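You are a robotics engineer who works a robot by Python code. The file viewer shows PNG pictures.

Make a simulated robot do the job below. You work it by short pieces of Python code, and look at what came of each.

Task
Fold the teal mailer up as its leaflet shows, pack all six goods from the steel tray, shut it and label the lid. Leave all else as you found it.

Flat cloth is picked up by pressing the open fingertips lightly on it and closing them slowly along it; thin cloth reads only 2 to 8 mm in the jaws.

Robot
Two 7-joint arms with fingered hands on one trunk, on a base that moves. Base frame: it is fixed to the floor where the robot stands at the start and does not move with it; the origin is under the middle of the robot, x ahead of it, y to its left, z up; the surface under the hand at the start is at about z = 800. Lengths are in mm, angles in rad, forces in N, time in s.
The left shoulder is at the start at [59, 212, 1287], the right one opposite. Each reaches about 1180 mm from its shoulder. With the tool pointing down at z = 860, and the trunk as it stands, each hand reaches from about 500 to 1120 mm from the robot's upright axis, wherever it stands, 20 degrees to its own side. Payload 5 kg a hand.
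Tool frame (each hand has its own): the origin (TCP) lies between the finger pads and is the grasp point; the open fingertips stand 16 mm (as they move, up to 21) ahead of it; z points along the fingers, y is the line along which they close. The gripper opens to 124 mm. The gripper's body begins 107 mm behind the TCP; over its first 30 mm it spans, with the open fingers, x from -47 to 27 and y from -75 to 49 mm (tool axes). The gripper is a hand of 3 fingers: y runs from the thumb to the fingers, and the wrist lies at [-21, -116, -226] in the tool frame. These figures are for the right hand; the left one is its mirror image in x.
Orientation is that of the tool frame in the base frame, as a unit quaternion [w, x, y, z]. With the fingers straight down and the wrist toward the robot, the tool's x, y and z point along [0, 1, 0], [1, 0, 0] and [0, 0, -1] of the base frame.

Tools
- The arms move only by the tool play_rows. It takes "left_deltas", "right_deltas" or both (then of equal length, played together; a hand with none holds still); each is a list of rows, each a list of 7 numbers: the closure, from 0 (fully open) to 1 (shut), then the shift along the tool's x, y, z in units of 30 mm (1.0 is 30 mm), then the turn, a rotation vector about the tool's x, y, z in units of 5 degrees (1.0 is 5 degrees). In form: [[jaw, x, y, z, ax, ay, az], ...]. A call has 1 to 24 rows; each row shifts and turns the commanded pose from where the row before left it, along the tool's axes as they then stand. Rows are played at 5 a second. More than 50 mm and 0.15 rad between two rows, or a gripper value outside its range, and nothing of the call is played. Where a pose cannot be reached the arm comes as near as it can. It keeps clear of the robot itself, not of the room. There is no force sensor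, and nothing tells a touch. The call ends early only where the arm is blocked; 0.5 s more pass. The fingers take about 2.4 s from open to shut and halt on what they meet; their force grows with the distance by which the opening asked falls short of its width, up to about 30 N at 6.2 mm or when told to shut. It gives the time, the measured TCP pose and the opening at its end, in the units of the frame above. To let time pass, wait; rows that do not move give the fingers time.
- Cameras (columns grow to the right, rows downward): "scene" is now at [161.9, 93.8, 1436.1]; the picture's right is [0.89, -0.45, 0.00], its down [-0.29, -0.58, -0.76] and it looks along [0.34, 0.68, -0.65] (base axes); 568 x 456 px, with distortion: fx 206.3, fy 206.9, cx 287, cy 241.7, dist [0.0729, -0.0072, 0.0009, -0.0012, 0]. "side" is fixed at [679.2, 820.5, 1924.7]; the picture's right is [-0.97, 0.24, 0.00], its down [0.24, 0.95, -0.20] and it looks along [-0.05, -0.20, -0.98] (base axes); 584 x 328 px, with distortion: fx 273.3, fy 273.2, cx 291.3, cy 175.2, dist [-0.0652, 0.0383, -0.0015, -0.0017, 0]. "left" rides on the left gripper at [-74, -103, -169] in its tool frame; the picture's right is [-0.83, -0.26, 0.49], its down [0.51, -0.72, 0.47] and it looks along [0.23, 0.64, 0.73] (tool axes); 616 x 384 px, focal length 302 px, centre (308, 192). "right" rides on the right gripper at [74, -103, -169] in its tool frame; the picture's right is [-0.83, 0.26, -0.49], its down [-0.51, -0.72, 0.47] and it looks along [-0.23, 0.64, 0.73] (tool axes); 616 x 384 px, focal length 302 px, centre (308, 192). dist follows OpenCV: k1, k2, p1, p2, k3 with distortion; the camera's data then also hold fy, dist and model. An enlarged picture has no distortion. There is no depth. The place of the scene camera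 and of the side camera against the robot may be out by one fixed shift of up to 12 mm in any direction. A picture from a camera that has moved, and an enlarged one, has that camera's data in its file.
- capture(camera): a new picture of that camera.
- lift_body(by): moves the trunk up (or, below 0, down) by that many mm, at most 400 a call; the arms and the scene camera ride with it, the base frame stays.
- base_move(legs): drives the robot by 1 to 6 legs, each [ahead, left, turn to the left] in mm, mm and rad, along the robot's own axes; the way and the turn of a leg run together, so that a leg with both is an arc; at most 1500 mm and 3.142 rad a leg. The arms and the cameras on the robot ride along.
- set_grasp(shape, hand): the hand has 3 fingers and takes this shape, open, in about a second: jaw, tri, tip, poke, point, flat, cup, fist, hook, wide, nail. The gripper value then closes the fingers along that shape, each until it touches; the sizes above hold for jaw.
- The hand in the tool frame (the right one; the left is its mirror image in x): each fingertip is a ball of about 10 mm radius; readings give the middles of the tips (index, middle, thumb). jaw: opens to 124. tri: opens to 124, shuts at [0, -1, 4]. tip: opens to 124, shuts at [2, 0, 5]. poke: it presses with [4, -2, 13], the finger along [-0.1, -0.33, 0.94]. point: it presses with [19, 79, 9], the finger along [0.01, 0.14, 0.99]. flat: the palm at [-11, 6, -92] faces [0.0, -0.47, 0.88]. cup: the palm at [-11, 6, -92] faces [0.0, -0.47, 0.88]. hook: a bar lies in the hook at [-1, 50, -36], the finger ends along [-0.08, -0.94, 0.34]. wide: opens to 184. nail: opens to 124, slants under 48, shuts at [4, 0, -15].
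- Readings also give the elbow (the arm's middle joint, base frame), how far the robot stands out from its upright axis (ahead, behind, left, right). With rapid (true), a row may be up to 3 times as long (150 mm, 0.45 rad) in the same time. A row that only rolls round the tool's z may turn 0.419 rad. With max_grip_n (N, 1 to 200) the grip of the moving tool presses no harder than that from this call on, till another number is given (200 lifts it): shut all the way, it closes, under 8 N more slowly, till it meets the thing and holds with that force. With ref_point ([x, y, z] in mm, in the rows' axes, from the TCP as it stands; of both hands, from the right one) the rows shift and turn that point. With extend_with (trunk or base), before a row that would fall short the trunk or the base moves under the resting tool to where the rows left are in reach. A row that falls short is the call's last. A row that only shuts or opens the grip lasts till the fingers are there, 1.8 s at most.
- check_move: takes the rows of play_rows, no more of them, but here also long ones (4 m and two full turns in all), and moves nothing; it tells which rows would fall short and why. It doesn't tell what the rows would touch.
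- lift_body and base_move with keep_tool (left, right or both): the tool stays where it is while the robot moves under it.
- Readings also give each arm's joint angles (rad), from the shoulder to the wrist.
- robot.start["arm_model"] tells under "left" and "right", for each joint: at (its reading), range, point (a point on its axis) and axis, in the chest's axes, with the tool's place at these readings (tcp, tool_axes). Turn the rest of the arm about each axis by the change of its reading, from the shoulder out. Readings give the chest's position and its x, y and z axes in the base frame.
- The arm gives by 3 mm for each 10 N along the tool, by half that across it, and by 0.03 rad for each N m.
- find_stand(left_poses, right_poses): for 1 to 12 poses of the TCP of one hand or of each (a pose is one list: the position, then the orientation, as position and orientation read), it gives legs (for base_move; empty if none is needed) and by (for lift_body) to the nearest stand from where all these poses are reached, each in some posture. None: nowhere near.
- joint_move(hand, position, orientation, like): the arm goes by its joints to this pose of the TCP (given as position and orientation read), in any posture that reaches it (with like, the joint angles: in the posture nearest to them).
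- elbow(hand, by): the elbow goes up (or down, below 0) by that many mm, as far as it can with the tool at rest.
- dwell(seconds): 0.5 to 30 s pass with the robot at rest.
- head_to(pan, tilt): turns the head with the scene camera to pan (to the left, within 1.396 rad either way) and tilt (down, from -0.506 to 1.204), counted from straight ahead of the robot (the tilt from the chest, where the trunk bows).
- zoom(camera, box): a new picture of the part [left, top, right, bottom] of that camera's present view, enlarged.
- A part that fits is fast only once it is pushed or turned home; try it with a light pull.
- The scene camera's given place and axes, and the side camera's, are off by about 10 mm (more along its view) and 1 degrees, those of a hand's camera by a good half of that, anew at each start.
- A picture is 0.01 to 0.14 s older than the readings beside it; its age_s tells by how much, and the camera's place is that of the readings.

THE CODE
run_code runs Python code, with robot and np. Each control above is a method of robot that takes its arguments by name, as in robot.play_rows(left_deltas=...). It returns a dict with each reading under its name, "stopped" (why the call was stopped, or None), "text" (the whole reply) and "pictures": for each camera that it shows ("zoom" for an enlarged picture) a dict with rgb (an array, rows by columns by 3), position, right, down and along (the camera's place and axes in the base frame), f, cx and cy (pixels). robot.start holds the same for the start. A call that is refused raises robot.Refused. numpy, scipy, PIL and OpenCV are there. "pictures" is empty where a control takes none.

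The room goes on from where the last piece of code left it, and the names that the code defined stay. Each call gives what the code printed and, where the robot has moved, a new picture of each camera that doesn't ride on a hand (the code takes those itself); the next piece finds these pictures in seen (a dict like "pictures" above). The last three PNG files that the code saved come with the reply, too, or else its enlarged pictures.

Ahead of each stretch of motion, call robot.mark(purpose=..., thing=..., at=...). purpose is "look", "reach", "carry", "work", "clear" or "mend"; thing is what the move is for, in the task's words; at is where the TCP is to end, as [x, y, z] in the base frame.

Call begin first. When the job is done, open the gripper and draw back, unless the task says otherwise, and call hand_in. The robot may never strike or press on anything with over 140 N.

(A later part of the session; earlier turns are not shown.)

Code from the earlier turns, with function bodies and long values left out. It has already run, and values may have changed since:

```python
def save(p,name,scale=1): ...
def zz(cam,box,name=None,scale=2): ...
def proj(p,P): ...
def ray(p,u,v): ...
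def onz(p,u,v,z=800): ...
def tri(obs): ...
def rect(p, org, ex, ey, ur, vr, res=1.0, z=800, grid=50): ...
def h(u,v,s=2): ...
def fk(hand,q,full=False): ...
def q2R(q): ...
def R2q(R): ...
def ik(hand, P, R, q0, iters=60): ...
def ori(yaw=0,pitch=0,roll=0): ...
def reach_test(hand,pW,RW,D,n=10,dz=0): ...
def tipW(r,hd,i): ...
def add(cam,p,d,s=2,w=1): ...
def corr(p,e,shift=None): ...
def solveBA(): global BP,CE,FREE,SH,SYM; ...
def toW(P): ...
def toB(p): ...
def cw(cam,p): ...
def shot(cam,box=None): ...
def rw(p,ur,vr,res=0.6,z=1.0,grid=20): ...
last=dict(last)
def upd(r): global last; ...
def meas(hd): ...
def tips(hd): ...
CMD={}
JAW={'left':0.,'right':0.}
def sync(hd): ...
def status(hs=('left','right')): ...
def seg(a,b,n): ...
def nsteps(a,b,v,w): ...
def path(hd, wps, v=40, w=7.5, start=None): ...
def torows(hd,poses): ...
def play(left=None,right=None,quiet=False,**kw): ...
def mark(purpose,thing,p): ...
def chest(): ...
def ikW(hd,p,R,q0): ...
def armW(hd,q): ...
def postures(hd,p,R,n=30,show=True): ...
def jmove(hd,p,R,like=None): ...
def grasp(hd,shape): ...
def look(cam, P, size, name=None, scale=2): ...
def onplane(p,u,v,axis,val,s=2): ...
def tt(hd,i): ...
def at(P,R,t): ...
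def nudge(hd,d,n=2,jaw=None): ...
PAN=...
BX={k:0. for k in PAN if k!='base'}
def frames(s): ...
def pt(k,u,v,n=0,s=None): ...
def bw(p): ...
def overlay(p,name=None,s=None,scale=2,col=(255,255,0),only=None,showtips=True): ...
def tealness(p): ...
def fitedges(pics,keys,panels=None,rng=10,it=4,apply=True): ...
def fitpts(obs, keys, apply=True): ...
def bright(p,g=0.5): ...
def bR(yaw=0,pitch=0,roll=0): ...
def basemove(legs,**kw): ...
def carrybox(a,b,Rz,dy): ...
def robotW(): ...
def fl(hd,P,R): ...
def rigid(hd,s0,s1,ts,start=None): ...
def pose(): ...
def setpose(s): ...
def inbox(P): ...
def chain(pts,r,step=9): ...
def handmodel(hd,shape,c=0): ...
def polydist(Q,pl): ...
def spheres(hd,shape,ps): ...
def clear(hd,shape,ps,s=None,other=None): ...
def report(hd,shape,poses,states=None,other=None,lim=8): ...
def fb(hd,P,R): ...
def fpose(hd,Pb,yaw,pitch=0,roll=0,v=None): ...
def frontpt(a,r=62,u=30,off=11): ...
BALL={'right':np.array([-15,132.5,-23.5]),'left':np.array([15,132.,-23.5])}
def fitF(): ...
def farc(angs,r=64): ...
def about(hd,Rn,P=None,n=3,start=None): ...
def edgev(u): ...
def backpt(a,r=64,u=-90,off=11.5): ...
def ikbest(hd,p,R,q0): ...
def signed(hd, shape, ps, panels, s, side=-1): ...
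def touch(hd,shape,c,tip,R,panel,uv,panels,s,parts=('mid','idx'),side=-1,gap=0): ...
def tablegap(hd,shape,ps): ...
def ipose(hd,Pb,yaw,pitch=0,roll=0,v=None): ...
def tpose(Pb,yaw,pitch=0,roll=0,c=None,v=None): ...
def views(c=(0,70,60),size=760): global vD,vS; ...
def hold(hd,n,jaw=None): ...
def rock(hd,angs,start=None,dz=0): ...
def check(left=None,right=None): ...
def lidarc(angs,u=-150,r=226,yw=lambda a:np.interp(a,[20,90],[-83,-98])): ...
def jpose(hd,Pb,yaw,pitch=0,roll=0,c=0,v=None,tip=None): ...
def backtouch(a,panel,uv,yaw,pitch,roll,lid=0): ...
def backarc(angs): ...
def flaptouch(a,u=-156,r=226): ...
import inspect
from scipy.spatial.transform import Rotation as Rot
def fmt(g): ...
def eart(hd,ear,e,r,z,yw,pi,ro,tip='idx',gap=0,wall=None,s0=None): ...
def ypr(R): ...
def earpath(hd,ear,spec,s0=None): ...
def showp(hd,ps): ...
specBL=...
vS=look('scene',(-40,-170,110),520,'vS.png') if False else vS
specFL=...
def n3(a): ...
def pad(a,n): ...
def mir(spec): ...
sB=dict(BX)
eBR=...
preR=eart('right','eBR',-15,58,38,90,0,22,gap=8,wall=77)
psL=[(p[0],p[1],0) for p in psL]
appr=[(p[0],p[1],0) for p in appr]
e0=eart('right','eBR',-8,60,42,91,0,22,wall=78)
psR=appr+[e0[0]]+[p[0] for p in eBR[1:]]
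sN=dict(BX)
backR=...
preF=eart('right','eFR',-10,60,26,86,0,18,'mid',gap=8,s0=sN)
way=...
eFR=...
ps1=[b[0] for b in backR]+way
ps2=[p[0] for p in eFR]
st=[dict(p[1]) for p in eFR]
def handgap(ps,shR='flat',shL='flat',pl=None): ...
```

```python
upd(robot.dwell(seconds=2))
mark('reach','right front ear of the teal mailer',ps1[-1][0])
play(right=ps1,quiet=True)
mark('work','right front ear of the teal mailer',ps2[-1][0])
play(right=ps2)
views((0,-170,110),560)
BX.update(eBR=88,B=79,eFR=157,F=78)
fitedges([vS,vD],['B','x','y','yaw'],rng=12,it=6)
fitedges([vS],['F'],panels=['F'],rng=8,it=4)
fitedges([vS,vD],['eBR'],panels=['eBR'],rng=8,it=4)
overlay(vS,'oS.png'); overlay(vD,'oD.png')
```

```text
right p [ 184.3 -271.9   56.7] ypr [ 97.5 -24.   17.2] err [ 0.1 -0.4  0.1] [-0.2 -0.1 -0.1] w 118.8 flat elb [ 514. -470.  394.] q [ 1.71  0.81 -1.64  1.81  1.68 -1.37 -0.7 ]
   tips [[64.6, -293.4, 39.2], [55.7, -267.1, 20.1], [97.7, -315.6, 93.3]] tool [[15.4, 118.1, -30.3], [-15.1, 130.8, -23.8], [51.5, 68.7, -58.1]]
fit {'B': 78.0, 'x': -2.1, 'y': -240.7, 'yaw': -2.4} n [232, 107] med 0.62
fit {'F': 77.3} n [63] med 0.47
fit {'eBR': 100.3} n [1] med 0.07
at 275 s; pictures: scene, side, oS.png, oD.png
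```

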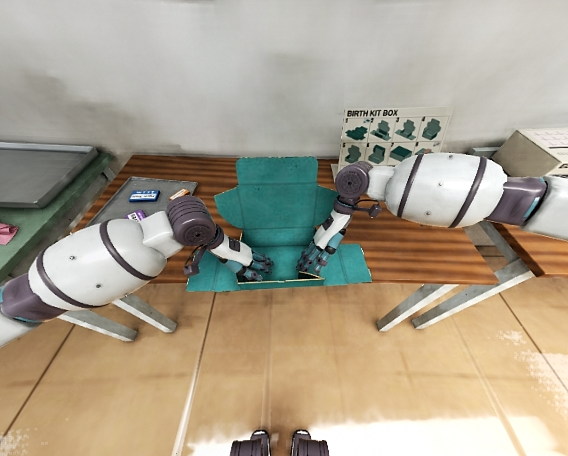

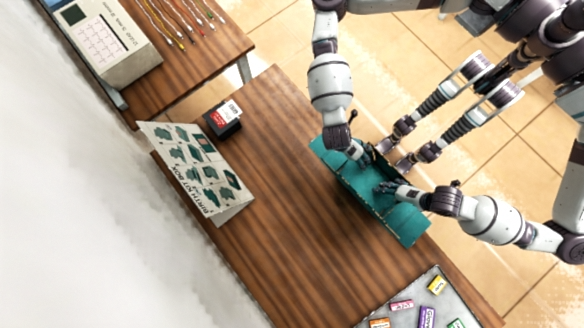

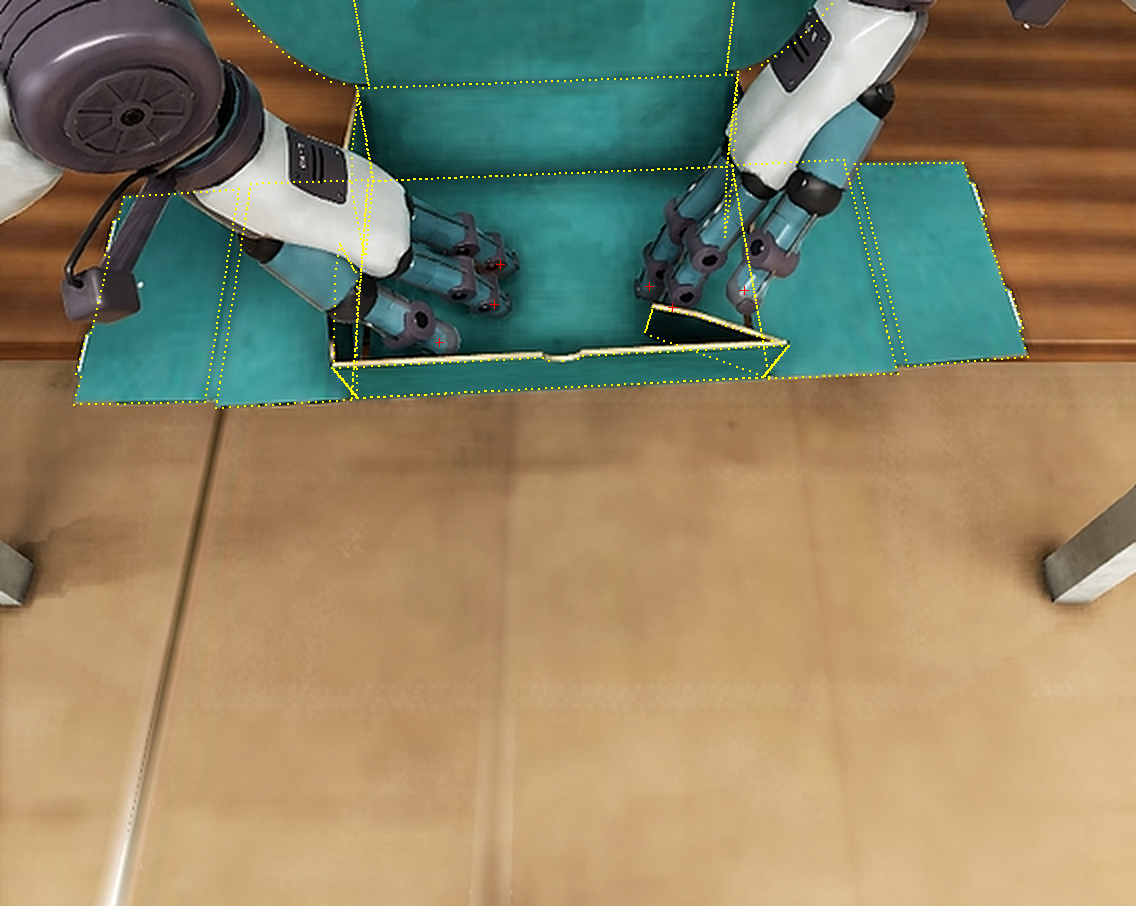

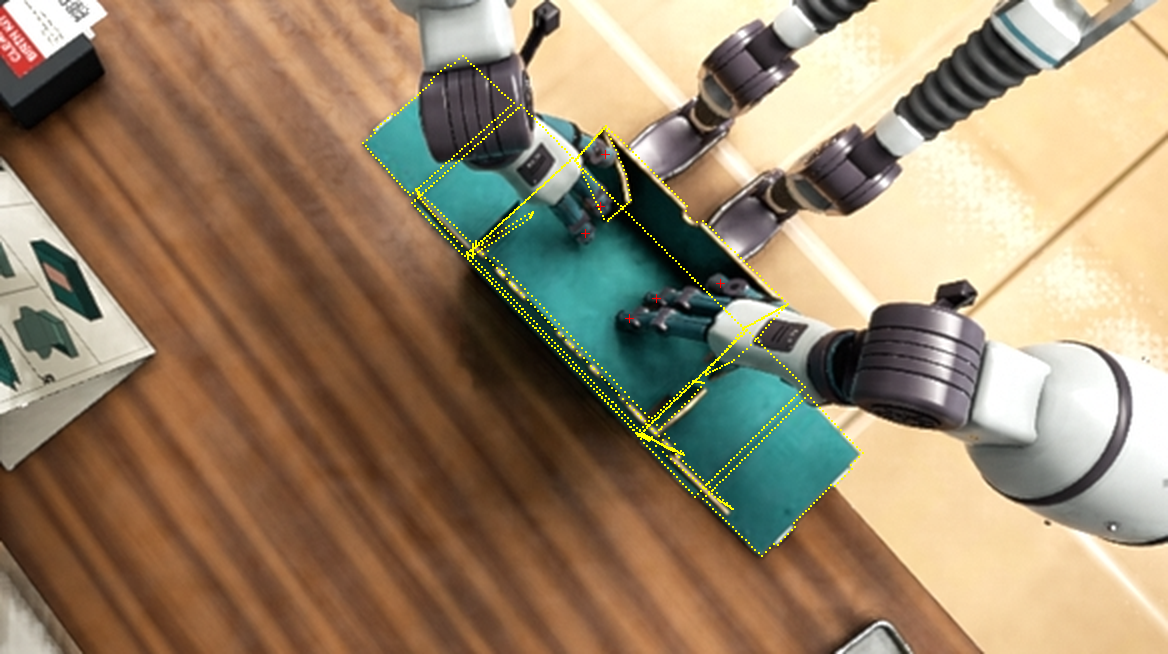

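```python
BX.update(eBR=88)
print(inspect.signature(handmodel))
for c in (0,0.5,0.9):
    hm=handmodel('right','jaw',c)
    print('c',c)
    for k,v in (hm.items() if hasattr(hm,'items') else enumerate(hm)):
        print('  ',k,[np.round(x,0).tolist() if hasattr(x,'__len__') and not isinstance(x,str) else x for x in v] if not isinstance(v,np.ndarray) else np.round(v,0).tolist())
for k in ('SR','spR','IR'): print(k,PAN[k])
s=dict(BX); s.update(SR=90,spR=90,IR=90)
for k,uv in [('SR',(128.5,0)),('SR',(209.5,0)),('spR',(217,0)),('IR',(295,0)),('IR',(298,40))]:
    print(k,uv,np.round(inbox(pt(k,*uv,s=s)),1), np.round(inbox(pt(k,*uv,n=1,s=s))-inbox(pt(k,*uv,s=s)),1))
```

```text
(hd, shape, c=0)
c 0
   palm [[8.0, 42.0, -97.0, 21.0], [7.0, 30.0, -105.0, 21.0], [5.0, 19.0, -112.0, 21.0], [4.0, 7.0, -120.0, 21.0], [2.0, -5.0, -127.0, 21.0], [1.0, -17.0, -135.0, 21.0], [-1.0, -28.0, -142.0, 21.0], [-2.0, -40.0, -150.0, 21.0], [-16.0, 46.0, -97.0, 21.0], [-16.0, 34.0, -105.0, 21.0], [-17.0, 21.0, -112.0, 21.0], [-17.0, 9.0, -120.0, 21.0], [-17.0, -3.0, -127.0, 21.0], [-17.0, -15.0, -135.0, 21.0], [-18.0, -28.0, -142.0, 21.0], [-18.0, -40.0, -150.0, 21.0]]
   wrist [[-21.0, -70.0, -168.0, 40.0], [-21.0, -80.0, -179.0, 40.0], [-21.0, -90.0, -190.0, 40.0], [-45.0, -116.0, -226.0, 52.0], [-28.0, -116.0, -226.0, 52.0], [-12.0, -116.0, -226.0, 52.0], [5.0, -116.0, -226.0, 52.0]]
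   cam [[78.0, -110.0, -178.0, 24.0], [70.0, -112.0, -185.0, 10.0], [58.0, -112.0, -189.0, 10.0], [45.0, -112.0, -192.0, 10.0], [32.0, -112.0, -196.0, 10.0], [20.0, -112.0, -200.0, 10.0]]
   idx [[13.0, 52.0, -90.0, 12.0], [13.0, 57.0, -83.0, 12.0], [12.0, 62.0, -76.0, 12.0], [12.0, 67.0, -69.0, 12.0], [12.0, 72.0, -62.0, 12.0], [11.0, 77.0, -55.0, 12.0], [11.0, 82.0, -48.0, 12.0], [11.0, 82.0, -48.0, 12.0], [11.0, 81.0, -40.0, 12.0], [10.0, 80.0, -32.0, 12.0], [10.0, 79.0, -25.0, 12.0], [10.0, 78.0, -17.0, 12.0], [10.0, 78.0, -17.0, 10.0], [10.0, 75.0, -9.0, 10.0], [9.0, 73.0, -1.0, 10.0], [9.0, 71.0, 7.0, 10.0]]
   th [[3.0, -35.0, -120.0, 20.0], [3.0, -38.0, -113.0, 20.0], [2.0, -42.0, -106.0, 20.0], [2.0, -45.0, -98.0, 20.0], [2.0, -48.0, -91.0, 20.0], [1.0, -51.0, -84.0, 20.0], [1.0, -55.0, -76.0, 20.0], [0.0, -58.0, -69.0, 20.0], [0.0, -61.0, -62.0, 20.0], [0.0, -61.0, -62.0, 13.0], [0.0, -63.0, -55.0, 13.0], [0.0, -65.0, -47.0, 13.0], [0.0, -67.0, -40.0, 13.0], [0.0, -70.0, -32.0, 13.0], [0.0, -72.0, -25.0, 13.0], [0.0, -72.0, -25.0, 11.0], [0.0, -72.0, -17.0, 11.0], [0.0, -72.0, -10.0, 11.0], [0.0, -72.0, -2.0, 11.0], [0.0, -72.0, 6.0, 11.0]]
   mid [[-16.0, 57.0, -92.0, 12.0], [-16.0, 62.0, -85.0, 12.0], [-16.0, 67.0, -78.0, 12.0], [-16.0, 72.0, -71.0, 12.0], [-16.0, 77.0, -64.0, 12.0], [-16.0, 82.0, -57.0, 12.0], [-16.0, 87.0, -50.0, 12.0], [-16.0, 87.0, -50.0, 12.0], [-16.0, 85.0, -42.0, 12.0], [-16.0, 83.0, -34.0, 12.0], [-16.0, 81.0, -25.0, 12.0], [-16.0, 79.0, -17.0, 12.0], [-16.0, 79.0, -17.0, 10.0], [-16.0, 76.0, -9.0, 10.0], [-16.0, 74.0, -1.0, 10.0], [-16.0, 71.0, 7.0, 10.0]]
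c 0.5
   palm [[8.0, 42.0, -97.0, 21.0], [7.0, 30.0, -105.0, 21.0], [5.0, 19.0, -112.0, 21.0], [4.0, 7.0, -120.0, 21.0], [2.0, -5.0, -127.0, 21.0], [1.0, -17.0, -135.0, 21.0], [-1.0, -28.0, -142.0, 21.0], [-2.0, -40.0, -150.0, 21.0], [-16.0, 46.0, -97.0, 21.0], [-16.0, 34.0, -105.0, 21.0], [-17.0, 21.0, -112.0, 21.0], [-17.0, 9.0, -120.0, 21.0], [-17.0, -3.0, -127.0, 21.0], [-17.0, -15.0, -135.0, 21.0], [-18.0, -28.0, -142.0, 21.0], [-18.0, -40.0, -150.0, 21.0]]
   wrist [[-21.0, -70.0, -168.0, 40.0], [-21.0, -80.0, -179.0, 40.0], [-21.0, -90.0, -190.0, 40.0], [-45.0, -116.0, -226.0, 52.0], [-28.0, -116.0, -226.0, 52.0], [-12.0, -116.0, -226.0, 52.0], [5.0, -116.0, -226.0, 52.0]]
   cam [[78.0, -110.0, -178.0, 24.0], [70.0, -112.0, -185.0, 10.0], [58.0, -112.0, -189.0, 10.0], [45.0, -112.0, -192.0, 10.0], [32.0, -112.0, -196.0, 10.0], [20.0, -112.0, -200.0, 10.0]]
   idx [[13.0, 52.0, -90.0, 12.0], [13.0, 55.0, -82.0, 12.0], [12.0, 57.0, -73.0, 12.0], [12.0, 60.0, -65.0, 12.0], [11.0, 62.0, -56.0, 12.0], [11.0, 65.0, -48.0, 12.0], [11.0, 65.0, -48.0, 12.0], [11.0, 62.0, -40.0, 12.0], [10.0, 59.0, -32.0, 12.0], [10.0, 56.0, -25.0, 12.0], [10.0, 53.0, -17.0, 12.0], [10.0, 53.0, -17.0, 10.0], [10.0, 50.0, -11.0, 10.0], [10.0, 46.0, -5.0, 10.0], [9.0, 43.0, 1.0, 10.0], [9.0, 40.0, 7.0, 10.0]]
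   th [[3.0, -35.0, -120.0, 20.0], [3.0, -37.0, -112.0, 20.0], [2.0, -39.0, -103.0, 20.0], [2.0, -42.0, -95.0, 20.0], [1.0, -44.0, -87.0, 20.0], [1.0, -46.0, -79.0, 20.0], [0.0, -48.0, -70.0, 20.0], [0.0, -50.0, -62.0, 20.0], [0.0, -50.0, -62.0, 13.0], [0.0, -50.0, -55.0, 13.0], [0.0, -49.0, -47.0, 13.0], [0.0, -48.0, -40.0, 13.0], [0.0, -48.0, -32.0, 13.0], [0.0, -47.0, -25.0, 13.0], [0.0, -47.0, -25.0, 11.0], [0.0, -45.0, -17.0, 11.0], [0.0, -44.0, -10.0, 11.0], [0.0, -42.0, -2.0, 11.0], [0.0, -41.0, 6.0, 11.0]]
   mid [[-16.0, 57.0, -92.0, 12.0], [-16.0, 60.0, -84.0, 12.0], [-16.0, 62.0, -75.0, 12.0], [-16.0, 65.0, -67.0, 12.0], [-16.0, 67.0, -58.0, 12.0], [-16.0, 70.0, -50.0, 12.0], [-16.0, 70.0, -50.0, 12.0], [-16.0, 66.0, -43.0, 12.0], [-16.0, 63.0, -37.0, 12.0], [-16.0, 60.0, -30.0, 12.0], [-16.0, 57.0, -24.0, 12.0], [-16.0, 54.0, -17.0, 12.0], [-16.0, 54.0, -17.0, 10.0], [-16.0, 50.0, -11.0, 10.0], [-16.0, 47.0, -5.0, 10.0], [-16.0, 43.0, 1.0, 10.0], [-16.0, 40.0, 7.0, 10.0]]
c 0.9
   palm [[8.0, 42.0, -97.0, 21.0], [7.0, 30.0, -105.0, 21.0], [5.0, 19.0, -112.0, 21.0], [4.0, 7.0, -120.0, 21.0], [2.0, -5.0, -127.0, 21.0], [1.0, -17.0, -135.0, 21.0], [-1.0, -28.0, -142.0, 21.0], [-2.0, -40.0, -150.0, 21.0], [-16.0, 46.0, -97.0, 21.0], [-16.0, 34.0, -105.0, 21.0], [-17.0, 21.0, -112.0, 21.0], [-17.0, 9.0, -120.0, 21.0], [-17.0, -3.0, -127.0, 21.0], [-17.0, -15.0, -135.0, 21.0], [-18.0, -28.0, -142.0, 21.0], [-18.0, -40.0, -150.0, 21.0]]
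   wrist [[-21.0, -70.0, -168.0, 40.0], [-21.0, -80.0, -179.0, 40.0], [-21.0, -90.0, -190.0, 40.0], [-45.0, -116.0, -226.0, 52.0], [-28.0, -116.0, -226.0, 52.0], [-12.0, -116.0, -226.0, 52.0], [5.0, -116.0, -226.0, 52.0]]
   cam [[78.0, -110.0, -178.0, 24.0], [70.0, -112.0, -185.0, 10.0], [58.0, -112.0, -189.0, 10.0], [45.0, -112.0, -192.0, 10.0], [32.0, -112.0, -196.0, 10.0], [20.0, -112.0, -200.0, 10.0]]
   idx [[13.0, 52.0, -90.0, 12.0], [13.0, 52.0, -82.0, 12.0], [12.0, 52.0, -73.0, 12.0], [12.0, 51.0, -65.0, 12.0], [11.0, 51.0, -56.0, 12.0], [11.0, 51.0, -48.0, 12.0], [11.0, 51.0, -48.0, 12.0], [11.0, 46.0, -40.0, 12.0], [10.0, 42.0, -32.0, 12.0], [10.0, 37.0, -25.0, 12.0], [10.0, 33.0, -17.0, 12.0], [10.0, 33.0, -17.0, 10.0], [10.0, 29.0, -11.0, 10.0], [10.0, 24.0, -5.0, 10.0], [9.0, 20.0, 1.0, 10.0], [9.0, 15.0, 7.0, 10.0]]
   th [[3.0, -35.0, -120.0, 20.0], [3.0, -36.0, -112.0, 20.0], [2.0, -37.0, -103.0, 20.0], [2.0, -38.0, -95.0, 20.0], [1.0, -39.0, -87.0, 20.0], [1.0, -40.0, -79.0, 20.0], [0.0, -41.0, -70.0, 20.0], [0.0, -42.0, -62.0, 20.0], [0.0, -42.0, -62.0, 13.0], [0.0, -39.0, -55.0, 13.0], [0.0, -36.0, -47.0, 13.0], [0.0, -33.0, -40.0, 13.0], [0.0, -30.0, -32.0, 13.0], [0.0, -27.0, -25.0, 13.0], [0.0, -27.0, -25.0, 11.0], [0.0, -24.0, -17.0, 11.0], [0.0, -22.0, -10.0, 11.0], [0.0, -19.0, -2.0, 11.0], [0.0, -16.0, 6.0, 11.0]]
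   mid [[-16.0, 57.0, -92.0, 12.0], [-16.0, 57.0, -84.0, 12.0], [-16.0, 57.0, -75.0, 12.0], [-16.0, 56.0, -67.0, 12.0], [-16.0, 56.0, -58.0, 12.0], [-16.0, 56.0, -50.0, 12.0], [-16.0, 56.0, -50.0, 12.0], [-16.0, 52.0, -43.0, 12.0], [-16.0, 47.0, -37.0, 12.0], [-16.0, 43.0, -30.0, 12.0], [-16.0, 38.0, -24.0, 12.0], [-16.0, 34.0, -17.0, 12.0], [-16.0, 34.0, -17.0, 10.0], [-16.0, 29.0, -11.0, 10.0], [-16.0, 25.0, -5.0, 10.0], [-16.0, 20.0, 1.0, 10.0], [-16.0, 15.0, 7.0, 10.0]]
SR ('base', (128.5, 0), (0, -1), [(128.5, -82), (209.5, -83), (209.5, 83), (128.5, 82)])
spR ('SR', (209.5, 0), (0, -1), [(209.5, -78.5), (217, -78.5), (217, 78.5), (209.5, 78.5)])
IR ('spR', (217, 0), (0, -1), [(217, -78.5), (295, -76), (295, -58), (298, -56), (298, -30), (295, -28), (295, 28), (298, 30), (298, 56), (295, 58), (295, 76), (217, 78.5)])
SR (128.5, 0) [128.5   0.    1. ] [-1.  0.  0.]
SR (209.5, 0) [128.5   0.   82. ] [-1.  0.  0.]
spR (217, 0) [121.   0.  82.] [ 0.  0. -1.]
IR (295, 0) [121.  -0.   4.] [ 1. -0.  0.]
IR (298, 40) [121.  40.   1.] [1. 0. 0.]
at 275 s; pictures: none, as the robot has not moved
```

```python
from scipy.interpolate import PchipInterpolator
def tpath(hd,keys,tip,c=0,first=False):
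    """keys: (n rows from the previous key, tip position in box frame, yaw, pitch, roll[, closure]); smooth in tip space"""
    t=np.cumsum([k[0] for k in keys]).astype(float)
    X=np.array([list(k[1])+list(k[2:5])+[k[5] if len(k)>5 else c] for k in keys],float)
    f=PchipInterpolator(t,X,axis=0) if len(keys)>2 else (lambda x:X[0]+(X[1]-X[0])*(x-t[0])/(t[1]-t[0]))
    out=[]
    for x in np.arange(t[0]+(0 if first else 1),t[-1]+0.5):
        k=f(x); R=bR(*k[3:6]); tp=tip(k[6]) if callable(tip) else tip
        out.append((bw(k[:3])-R@tp,R,float(np.clip(k[6],0,1))))
    return out
def key(hd,ps,tip):
    y=ypr(ps[1]); return (0,tuple(inbox(ps[0]+ps[1]@tip)),y[0]-BX['yaw'],y[1],y[2],ps[2] if len(ps)>2 else 0)
def steps(hd,ps,start=None):
    prev=start or CMD[hd]; o=[]
    for p in ps:
        o.append((round(float(np.linalg.norm(p[0]-prev[0]))),round(float(np.degrees(np.linalg.norm(Rot.from_matrix(prev[1].T@p[1]).as_rotvec()))),1))); prev=p
    return o
sN=dict(BX); sN.update(eFR=88,F=79)
sF=dict(BX); sF['F']=82
relR=earpath('right','eFR',mir([(146,60,33,-94,-24,-16,'idx',0),(128,50,32,-87,-22,-14,'idx',0),(110,43,32,-82,-18,-13,'idx',0)]),s0=sF)
k0=key('right',relR[-1][0],BALL['right']); print(k0)
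toStrip=tpath('right',[k0,(2,(150,-22,26),78,-5,10),(3,(186,-66,30),68,15,5),(2,(200,-104,18),60,29,2),(2,(196,-106,-16),55,39,0),(2,(190,-73,-16),55,39,0)],BALL['right'])
ps=[p[0] for p in relR]+toStrip
print(steps('right',ps))
report('right','flat',ps,[p[1] for p in relR]+[sN]*len(toStrip),lim=14)
print(check(right=ps))
print(edgev(190),edgev(250),fmt(tablegap('right','flat',ps[-1])))
q=np.array(last['right_joint angles'])
for p in ps[::2]+ps[-1:]:
    r=ikbest('right',p[0],p[1],q); q=r[0]; print(np.round(r[0],2),round(r[1],3))
```

```text
(0, (np.float64(118.91385277321682), np.float64(-11.82491185237478), np.float64(23.75689893369501)), np.float64(82.0), np.float64(-17.999999999999986), np.float64(13.0), 0)
[(18, 5.5), (26, 6.8), (24, 6.2), (23, 6.8), (23, 7.0), (23, 7.4), (26, 7.7), (26, 8.0), (33, 8.7), (28, 8.2), (34, 7.7), (23, 4.2), (11, 0.0), (23, 0.0)]
right 14 rows: mid-eFR -4@3, idx-eFR 0@0, mid-table 4@13, mid-SR 4@13, mid-spR 6@13, mid-eBR 6@1, mid-IR 7@13, th-eFR 7@0, mid-base 8@0
True
-57.737619366123496 -61.149518838467245 {'palm': -47.2, 'wrist': -71.1, 'cam': -72.5, 'mid': -27.8, 'idx': -30.0, 'th': -62.5}
[ 1.71  0.86 -1.63  1.83  1.67 -1.34 -0.64] 0.0
[ 1.64  1.04 -1.6   1.9   1.68 -1.18 -0.61] 0.0
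[ 1.51  1.19 -1.55  1.91  1.83 -0.95 -0.86] 0.0
[ 1.33  1.34 -1.52  1.94  2.1  -0.68 -1.19] 0.0
[ 1.01  1.43 -1.42  1.96  2.76 -0.45 -1.94] 0.0
[ 0.05  1.17 -0.48  1.87  2.86 -0.54 -2.23] 0.0
[ 0.06  1.07 -0.47  1.8   2.86 -0.57 -2.28] 0.0
[ 0.14  1.06 -0.51  1.78  2.83 -0.56 -2.24] 0.0
at 275 s; pictures: scene, side
```

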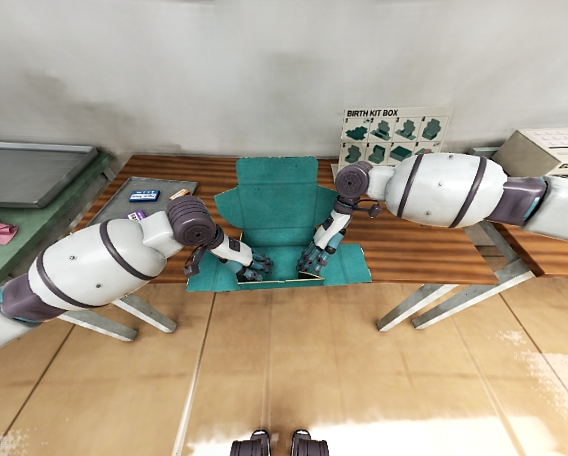

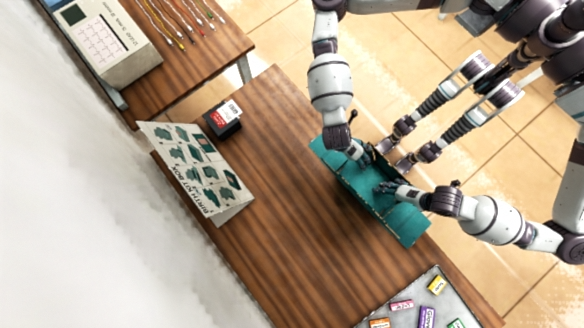

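```python
q0=np.array([1.33,1.34,-1.52,1.94,2.1,-0.68,-1.19])
for yw,pi,ro in [(55,39,0),(55,28,0),(55,22,0),(40,22,0),(40,28,0),(70,25,0),(70,25,-15),(55,25,-15),(55,25,15),(30,25,0)]:
    p=fpose('right',(190,-73,-18),yw,pi,ro)
    r=ikbest('right',p[0],p[1],q0)
    print(yw,pi,ro,np.round(r[0],2),round(r[1],3), {k:v for k,v in fmt({'%s-%s'%kk if isinstance(kk,tuple) else kk:vv for kk,vv in clear('right','flat',(p[0],p[1],0),sN).items()}).items() if v<12})
```

```text
55 39 0 [ 0.14  1.06 -0.52  1.77  2.84 -0.56 -2.24] 0.0 {'mid-SR': 6.4, 'mid-spR': 7.9, 'mid-IR': 8.8, 'mid-table': 3.6}
55 28 0 [ 0.28  1.25 -0.72  1.91  2.84 -0.34 -2.14] 0.0 {'mid-SR': 1.7, 'mid-spR': 3.5, 'mid-IR': 4.8, 'mid-table': 3.7}
55 22 0 [ 0.57  1.35 -1.04  1.98  2.86 -0.23 -2.09] 0.0 {'mid-SR': -0.9, 'mid-spR': 1.2, 'mid-IR': 2.5, 'mid-table': 3.8}
40 22 0 [ 0.75  1.38 -1.37  2.12  1.84  0.25 -0.96] 0.0 {'mid-SR': 1.3, 'mid-spR': 4.8, 'mid-IR': 7.8, 'mid-table': 3.2}
40 28 0 [-0.16  0.99 -0.23  2.05  1.94 -0.18 -1.35] 0.0 {'mid-SR': 3.7, 'mid-spR': 6.8, 'mid-IR': 9.4, 'mid-table': 3.1}
70 25 0 [ 0.94  1.3  -1.35  1.79  2.79 -0.57 -2.08] 0.0 {'mid-SR': 0.2, 'mid-spR': -0.8, 'mid-IR': -1.3, 'mid-table': 4.4}
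70 25 -15 [ 0.46  1.29 -0.88  1.88  2.84 -0.37 -2.36] 0.0 {'mid-SR': 0.5, 'mid-spR': 1.8, 'mid-IR': 2.4, 'mid-table': 3.8}
55 25 -15 [-0.11  1.04 -0.24  2.03  1.96 -0.22 -1.59] 0.0 {'mid-SR': 2.1, 'mid-spR': 4.8, 'mid-IR': 7.1, 'mid-table': 3.2}
55 25 15 [ 0.83  1.31 -1.29  1.83  2.86 -0.53 -1.91] 0.0 {'mid-SR': 0.5, 'mid-spR': 1.0, 'mid-IR': 0.8, 'mid-table': 4.3}
30 25 0 [ 0.92  1.33 -1.66  2.16  2.    0.55 -1.08] 0.0 {'mid-SR': 4.0, 'mid-spR': 8.5, 'mid-table': 2.8}
at 275 s; pictures: none, as the robot has not moved
```

```python
toStrip=tpath('right',[k0,(1,(136,-18,25),80,-12,12),(2,(166,-38,28),75,2,8),(3,(200,-100,24),68,22,3),(2,(198,-106,-22),66,29,0),(2,(188,-73,-23),66,29,0)],BALL['right'])
ps=[p[0] for p in relR]+toStrip
print(steps('right',ps))
report('right','flat',ps,[p[1] for p in relR]+[sN]*len(toStrip),lim=14)
SIDE={'R':('SR','spR','IR'),'L':('SL','spL','IL')}
def sidet(hd,sd,S,ph,r,v,yw,pi,ro,s0,gap=0,shape='flat',c=0,tip=None,parts=('mid','idx')):
    s=dict(s0); a,b,cc=SIDE[sd]; s[a]=S; s[b]=ph/2; s[cc]=ph/2
    sg=1 if sd=='R' else -1
    pan=a if r<=81 else cc
    t=touch(hd,shape,c,BALL[hd] if tip is None else tip,bR(yw,pi,ro),pan,(sg*(128.5+r),v),SIDE[sd],s,parts=parts,gap=gap)
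    return t[0],s,t[1]
specS=[(6,0,60,-73,66,29,0),(20,0,62,-71,66,28,0),(35,0,65,-65,68,25,0),(50,2,68,-56,70,21,0),(64,4,78,-46,73,16,0),(77,6,98,-36,76,12,0),(87,10,118,-28,79,8,0),(90,25,134,-22,82,4,0),(90,45,142,-18,84,0,0),(90,65,144,-16,86,-4,0),(90,85,144,-15,87,-8,0)]
rs=[sidet('right','R',*sp_,s0=sN) for sp_ in specS]
showp('right',[(ps[-1],0,{})]+rs)
report('right','flat',[p[0] for p in rs],[p[1] for p in rs],lim=14)
print(check(right=ps+[p[0] for p in rs]))
q=np.array(last['right_joint angles'])
for p in (ps+[p[0] for p in rs])[::2]:
    r=ikbest('right',p[0],p[1],q); q=r[0]; print(np.round(r[0],2),round(r[1],3))
```

```text
[(18, 5.5), (26, 6.8), (24, 6.2), (24, 6.3), (24, 7.5), (25, 7.8), (31, 7.9), (33, 7.8), (21, 6.3), (34, 5.4), (28, 2.8), (11, 0.0), (24, 0.0)]
right 13 rows: mid-eFR -3@3, idx-eFR 0@0, mid-table 4@12, mid-eBR 6@1, mid-IR 6@12, mid-spR 6@12, mid-SR 6@12, th-eFR 7@0, mid-base 8@0
[ 277.4 -129.2 -107.8] idx [ 187. -106.  -24.] mid [188. -73. -23.] step 215.4 64.7 {}
[ 279.1 -129.2  -92.9] idx [ 189. -106.   -9.] mid [190. -73.  -8.] step 15.0 0.0 {'palm': 20.3, 'wrist': 114.3, 'cam': 206.4, 'mid': -0.0, 'idx': 16.8, 'th': 71.5}
[ 281.3 -127.8  -71.3] idx [ 190. -104.   11.] mid [191. -71.  12.] step 21.8 1.0 {'palm': 23.8, 'wrist': 120.9, 'cam': 211.1, 'mid': 0.0, 'idx': 12.4, 'th': 70.4}
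[ 285.1 -120.2  -48.7] idx [189. -98.  29.] mid [189. -65.  29.] step 24.1 3.6 {'palm': 31.9, 'wrist': 130.7, 'cam': 215.1, 'mid': 0.0, 'idx': 7.3, 'th': 66.7}
[ 284.9 -109.5  -24.3] idx [183. -89.  46.] mid [182. -56.  45.] step 26.6 4.5 {'palm': 52.5, 'wrist': 145.9, 'cam': 221.0, 'mid': 0.0, 'idx': 1.7, 'th': 61.6}
[285.5 -95.7   6.3] idx [177. -79.  68.] mid [174. -46.  65.] step 33.6 5.8 {'palm': 64.4, 'wrist': 165.3, 'cam': 230.8, 'mid': 0.0, 'idx': 1.7, 'th': 58.8}
[280.1 -80.7  44.5] idx [167. -69.  98.] mid [163. -36.  95.] step 41.4 5.0 {'palm': 80.4, 'wrist': 188.6, 'cam': 246.4, 'mid': -0.0, 'idx': 4.3, 'th': 58.5}
[265.5 -67.1  78.7] idx [149. -60. 124.] mid [143. -28. 120.] step 39.5 5.0 {'palm': 91.8, 'wrist': 218.9, 'cam': 259.3, 'mid': 0.0, 'idx': 6.8, 'th': 60.7}
[247.9 -55.  104. ] idx [128. -54. 141.] mid [121. -22. 137.] step 33.1 5.0 {'palm': 102.6, 'wrist': 219.0, 'cam': 271.1, 'mid': -0.0, 'idx': 9.3, 'th': 64.3}
[228.4 -46.8 113.6] idx [106. -50. 143.] mid [ 98. -18. 137.] step 23.3 4.5 {'palm': 105.1, 'wrist': 218.2, 'cam': 267.8, 'mid': 0.0, 'idx': 10.4, 'th': 64.0}
[212.8 -40.3 110.9] idx [ 89. -47. 131.] mid [ 80. -16. 125.] step 17.1 4.5 {'palm': 98.3, 'wrist': 203.2, 'cam': 253.4, 'mid': -0.0, 'idx': 10.3, 'th': 62.5}
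[202.9 -37.  101.9] idx [ 78. -46. 114.] mid [ 69. -15. 107.] step 13.8 4.1 {'palm': 83.9, 'wrist': 187.1, 'cam': 238.1, 'mid': -0.0, 'idx': 8.8, 'th': 48.2}
right 11 rows: mid-SR 0@0, mid-IR 0@5, mid-spR 1@0, idx-SR 2@3, idx-spR 2@4, mid-table 4@0, idx-IR 5@5
True
[ 1.71  0.86 -1.63  1.83  1.67 -1.34 -0.64] 0.0
[ 1.64  1.04 -1.6   1.9   1.68 -1.18 -0.61] 0.0
[ 1.51  1.2  -1.56  1.92  1.83 -0.95 -0.85] 0.0
[ 1.31  1.35 -1.52  1.94  2.14 -0.67 -1.26] 0.0
[ 1.04  1.42 -1.44  1.93  2.72 -0.53 -1.93] 0.001
[ 0.51  1.3  -0.97  1.82  2.86 -0.57 -2.21] 0.001
[ 0.6   1.25 -1.    1.78  2.78 -0.57 -2.12] 0.0
[ 0.63  1.31 -1.01  1.85  2.77 -0.54 -2.05] 0.0
[ 0.89  1.36 -1.15  1.93  2.45 -0.55 -1.67] 0.0
[ 1.16  1.35 -1.22  2.    2.08 -0.72 -1.23] 0.0
[ 1.34  1.26 -1.22  2.04  1.86 -0.94 -0.95] 0.0
[ 1.43  1.13 -1.25  2.05  1.69 -1.08 -0.79] 0.001
at 275 s; pictures: scene, side
```

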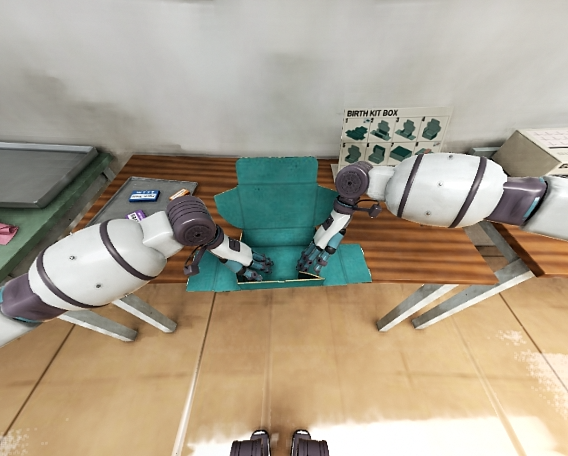

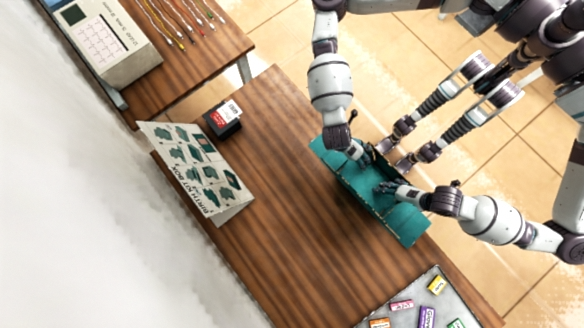

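```python
kL=key('left',(CMD['left'][0],CMD['left'][1],0),BALL['left']); print(kL)
adj=tpath('left',[kL,(4,kL[1],kL[2]-8,kL[3],2)],BALL['left'])
psL=hold('left',5)+adj
upd(robot.dwell(seconds=1.5))
mark('reach','right side wall of the teal mailer',ps[-1][0])
play(left=pad(psL,len(ps)),right=n3(ps))
views((60,-200,60),560)
BX.update(eFR=88,F=79,eBR=88)
fitedges([vS,vD],['B','x','y','yaw'],rng=12,it=6)
fitedges([vS],['F'],panels=['F'],rng=8,it=4)
fitedges([vS,vD],['eBR','eFR'],panels=['eBR','eFR'],rng=8,it=4)
overlay(vS,'oS.png'); overlay(vD,'oD.png')
```

```text
(0, (np.float64(-40.72151562067903), np.float64(2.893193150303668), np.float64(-5.0)), np.float64(-78.33395961932607), np.float64(-23.999999999999996), np.float64(5.999999999999996), 0)
left p [-168.5 -252.9   31.4] ypr [-88.4 -20.9   2.8] err [4.1 0.3 4.6] [ 0.9 -3.1 -0. ] w 119.0 flat elb [-567. -471.  227.] q [ 1.05  0.83 -0.91  2.06  1.11 -1.48 -0.48]
   tips [[-47.1, -267.1, 16.7], [-38.0, -235.4, 7.8], [-83.1, -304.1, 58.7]] tool [[-16.1, 118.3, -30.2], [15.0, 130.8, -23.9], [-50.8, 68.7, -58.0]]
right p [ 270.1 -381.7 -105.7] ypr [63.7 29.1 -0. ] err [ 0.4 -0.3  2.1] [0.1 0.  0.1] w 0.1 flat elb [ 604. -779.  306.] q [ 0.53  1.23 -0.91  1.78  2.72 -0.58 -2.06]
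   tips [[183.7, -356.8, -20.4], [184.7, -322.7, -21.3], [218.7, -413.8, -21.6]] tool [[15.9, 118.8, -31.6], [-15.1, 130.8, -23.8], [51.5, 68.7, -58.1]]
fit {'B': 78.1, 'x': -3.1, 'y': -240.5, 'yaw': -2.3} n [196, 135] med 0.63
fit {'F': 79.0} n [41] med 0.57
fit {'eBR': 87.7, 'eFR': 90.2} n [7, 8] med 0.36
at 281 s; pictures: scene, side, oS.png, oD.png
```

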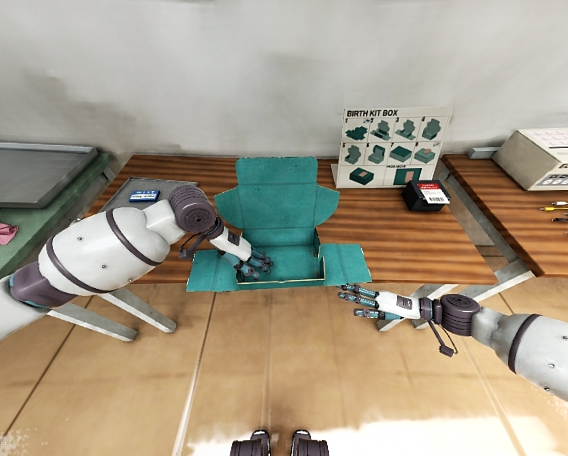

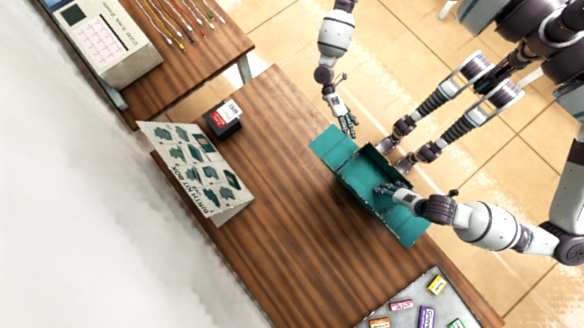

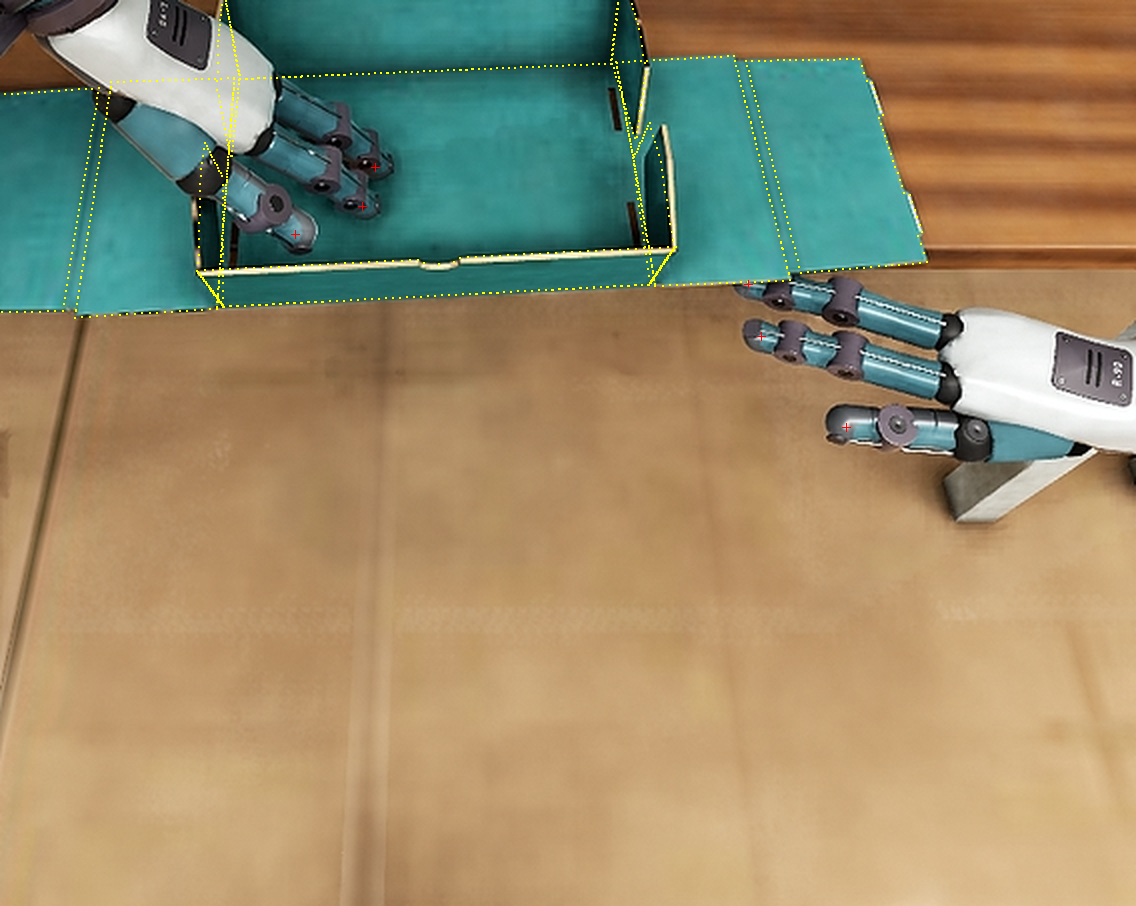

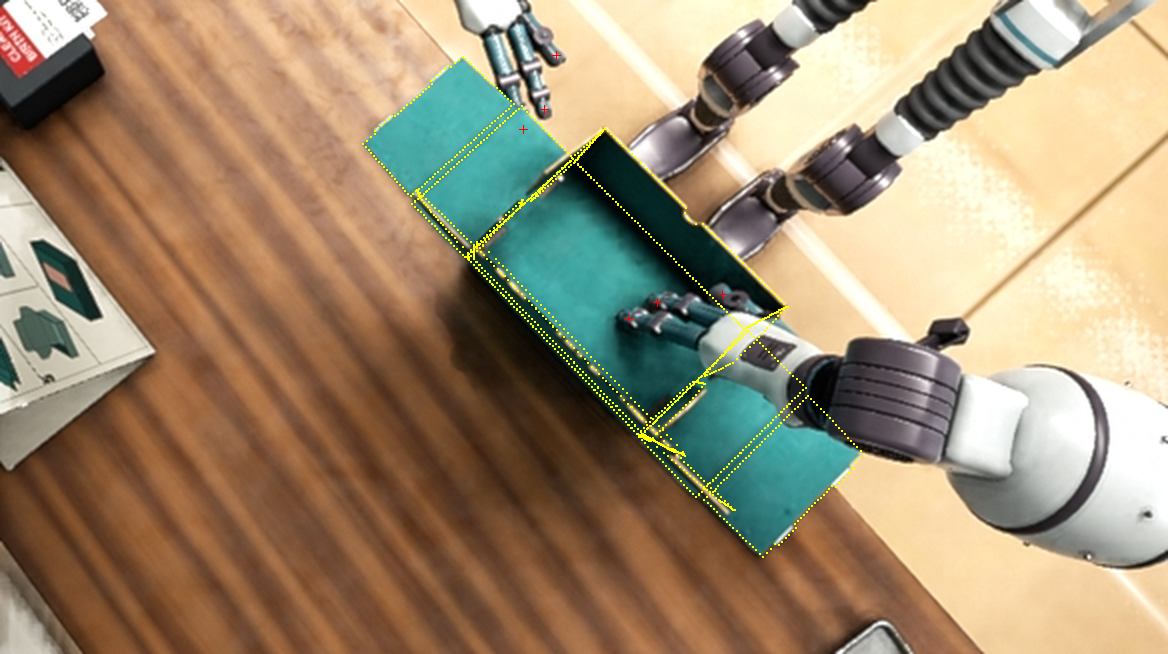

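```python
sN=dict(BX)
rs=[sidet('right','R',*sp_,s0=sN) for sp_ in specS]
mark('work','right side wall of the teal mailer',rs[-1][0][0])
play(right=[p[0] for p in rs[:8]])
views((60,-200,90),500)
BX.update(SR=88,spR=13,IR=13)
fitedges([vS,vD],['B','x','y','yaw'],rng=10,it=4)
fitedges([vS,vD],['SR','spR'],panels=['SR','spR','IR'],rng=10,it=4)
overlay(vS,'oS.png'); overlay(vD,'oD.png')
pR=shot('right'); save(pR,'hR.png',2)
```

```text
right p [ 243.4 -305.   105. ] ypr [79.7  4.   0. ] err [1.  0.5 1. ] [-0.  -0.   0.1] w 0.1 flat elb [ 614. -680.  355.] q [ 1.14  1.22 -0.97  2.04  1.8  -1.03 -0.92]
   tips [[125.8, -300.0, 142.8], [117.8, -266.6, 140.3], [170.7, -344.1, 167.7]] tool [[16.1, 118.9, -29.7], [-15.4, 132.5, -26.2], [51.5, 68.7, -58.1]]
fit {'B': 79.5, 'x': -2.2, 'y': -239.9, 'yaw': -2.0} n [150, 112] med 0.43
fit {'SR': 92.4, 'spR': 5.0} n [58, 66] med 0.5
at 283 s; pictures: scene, side, oS.png, oD.png, hR.png
```

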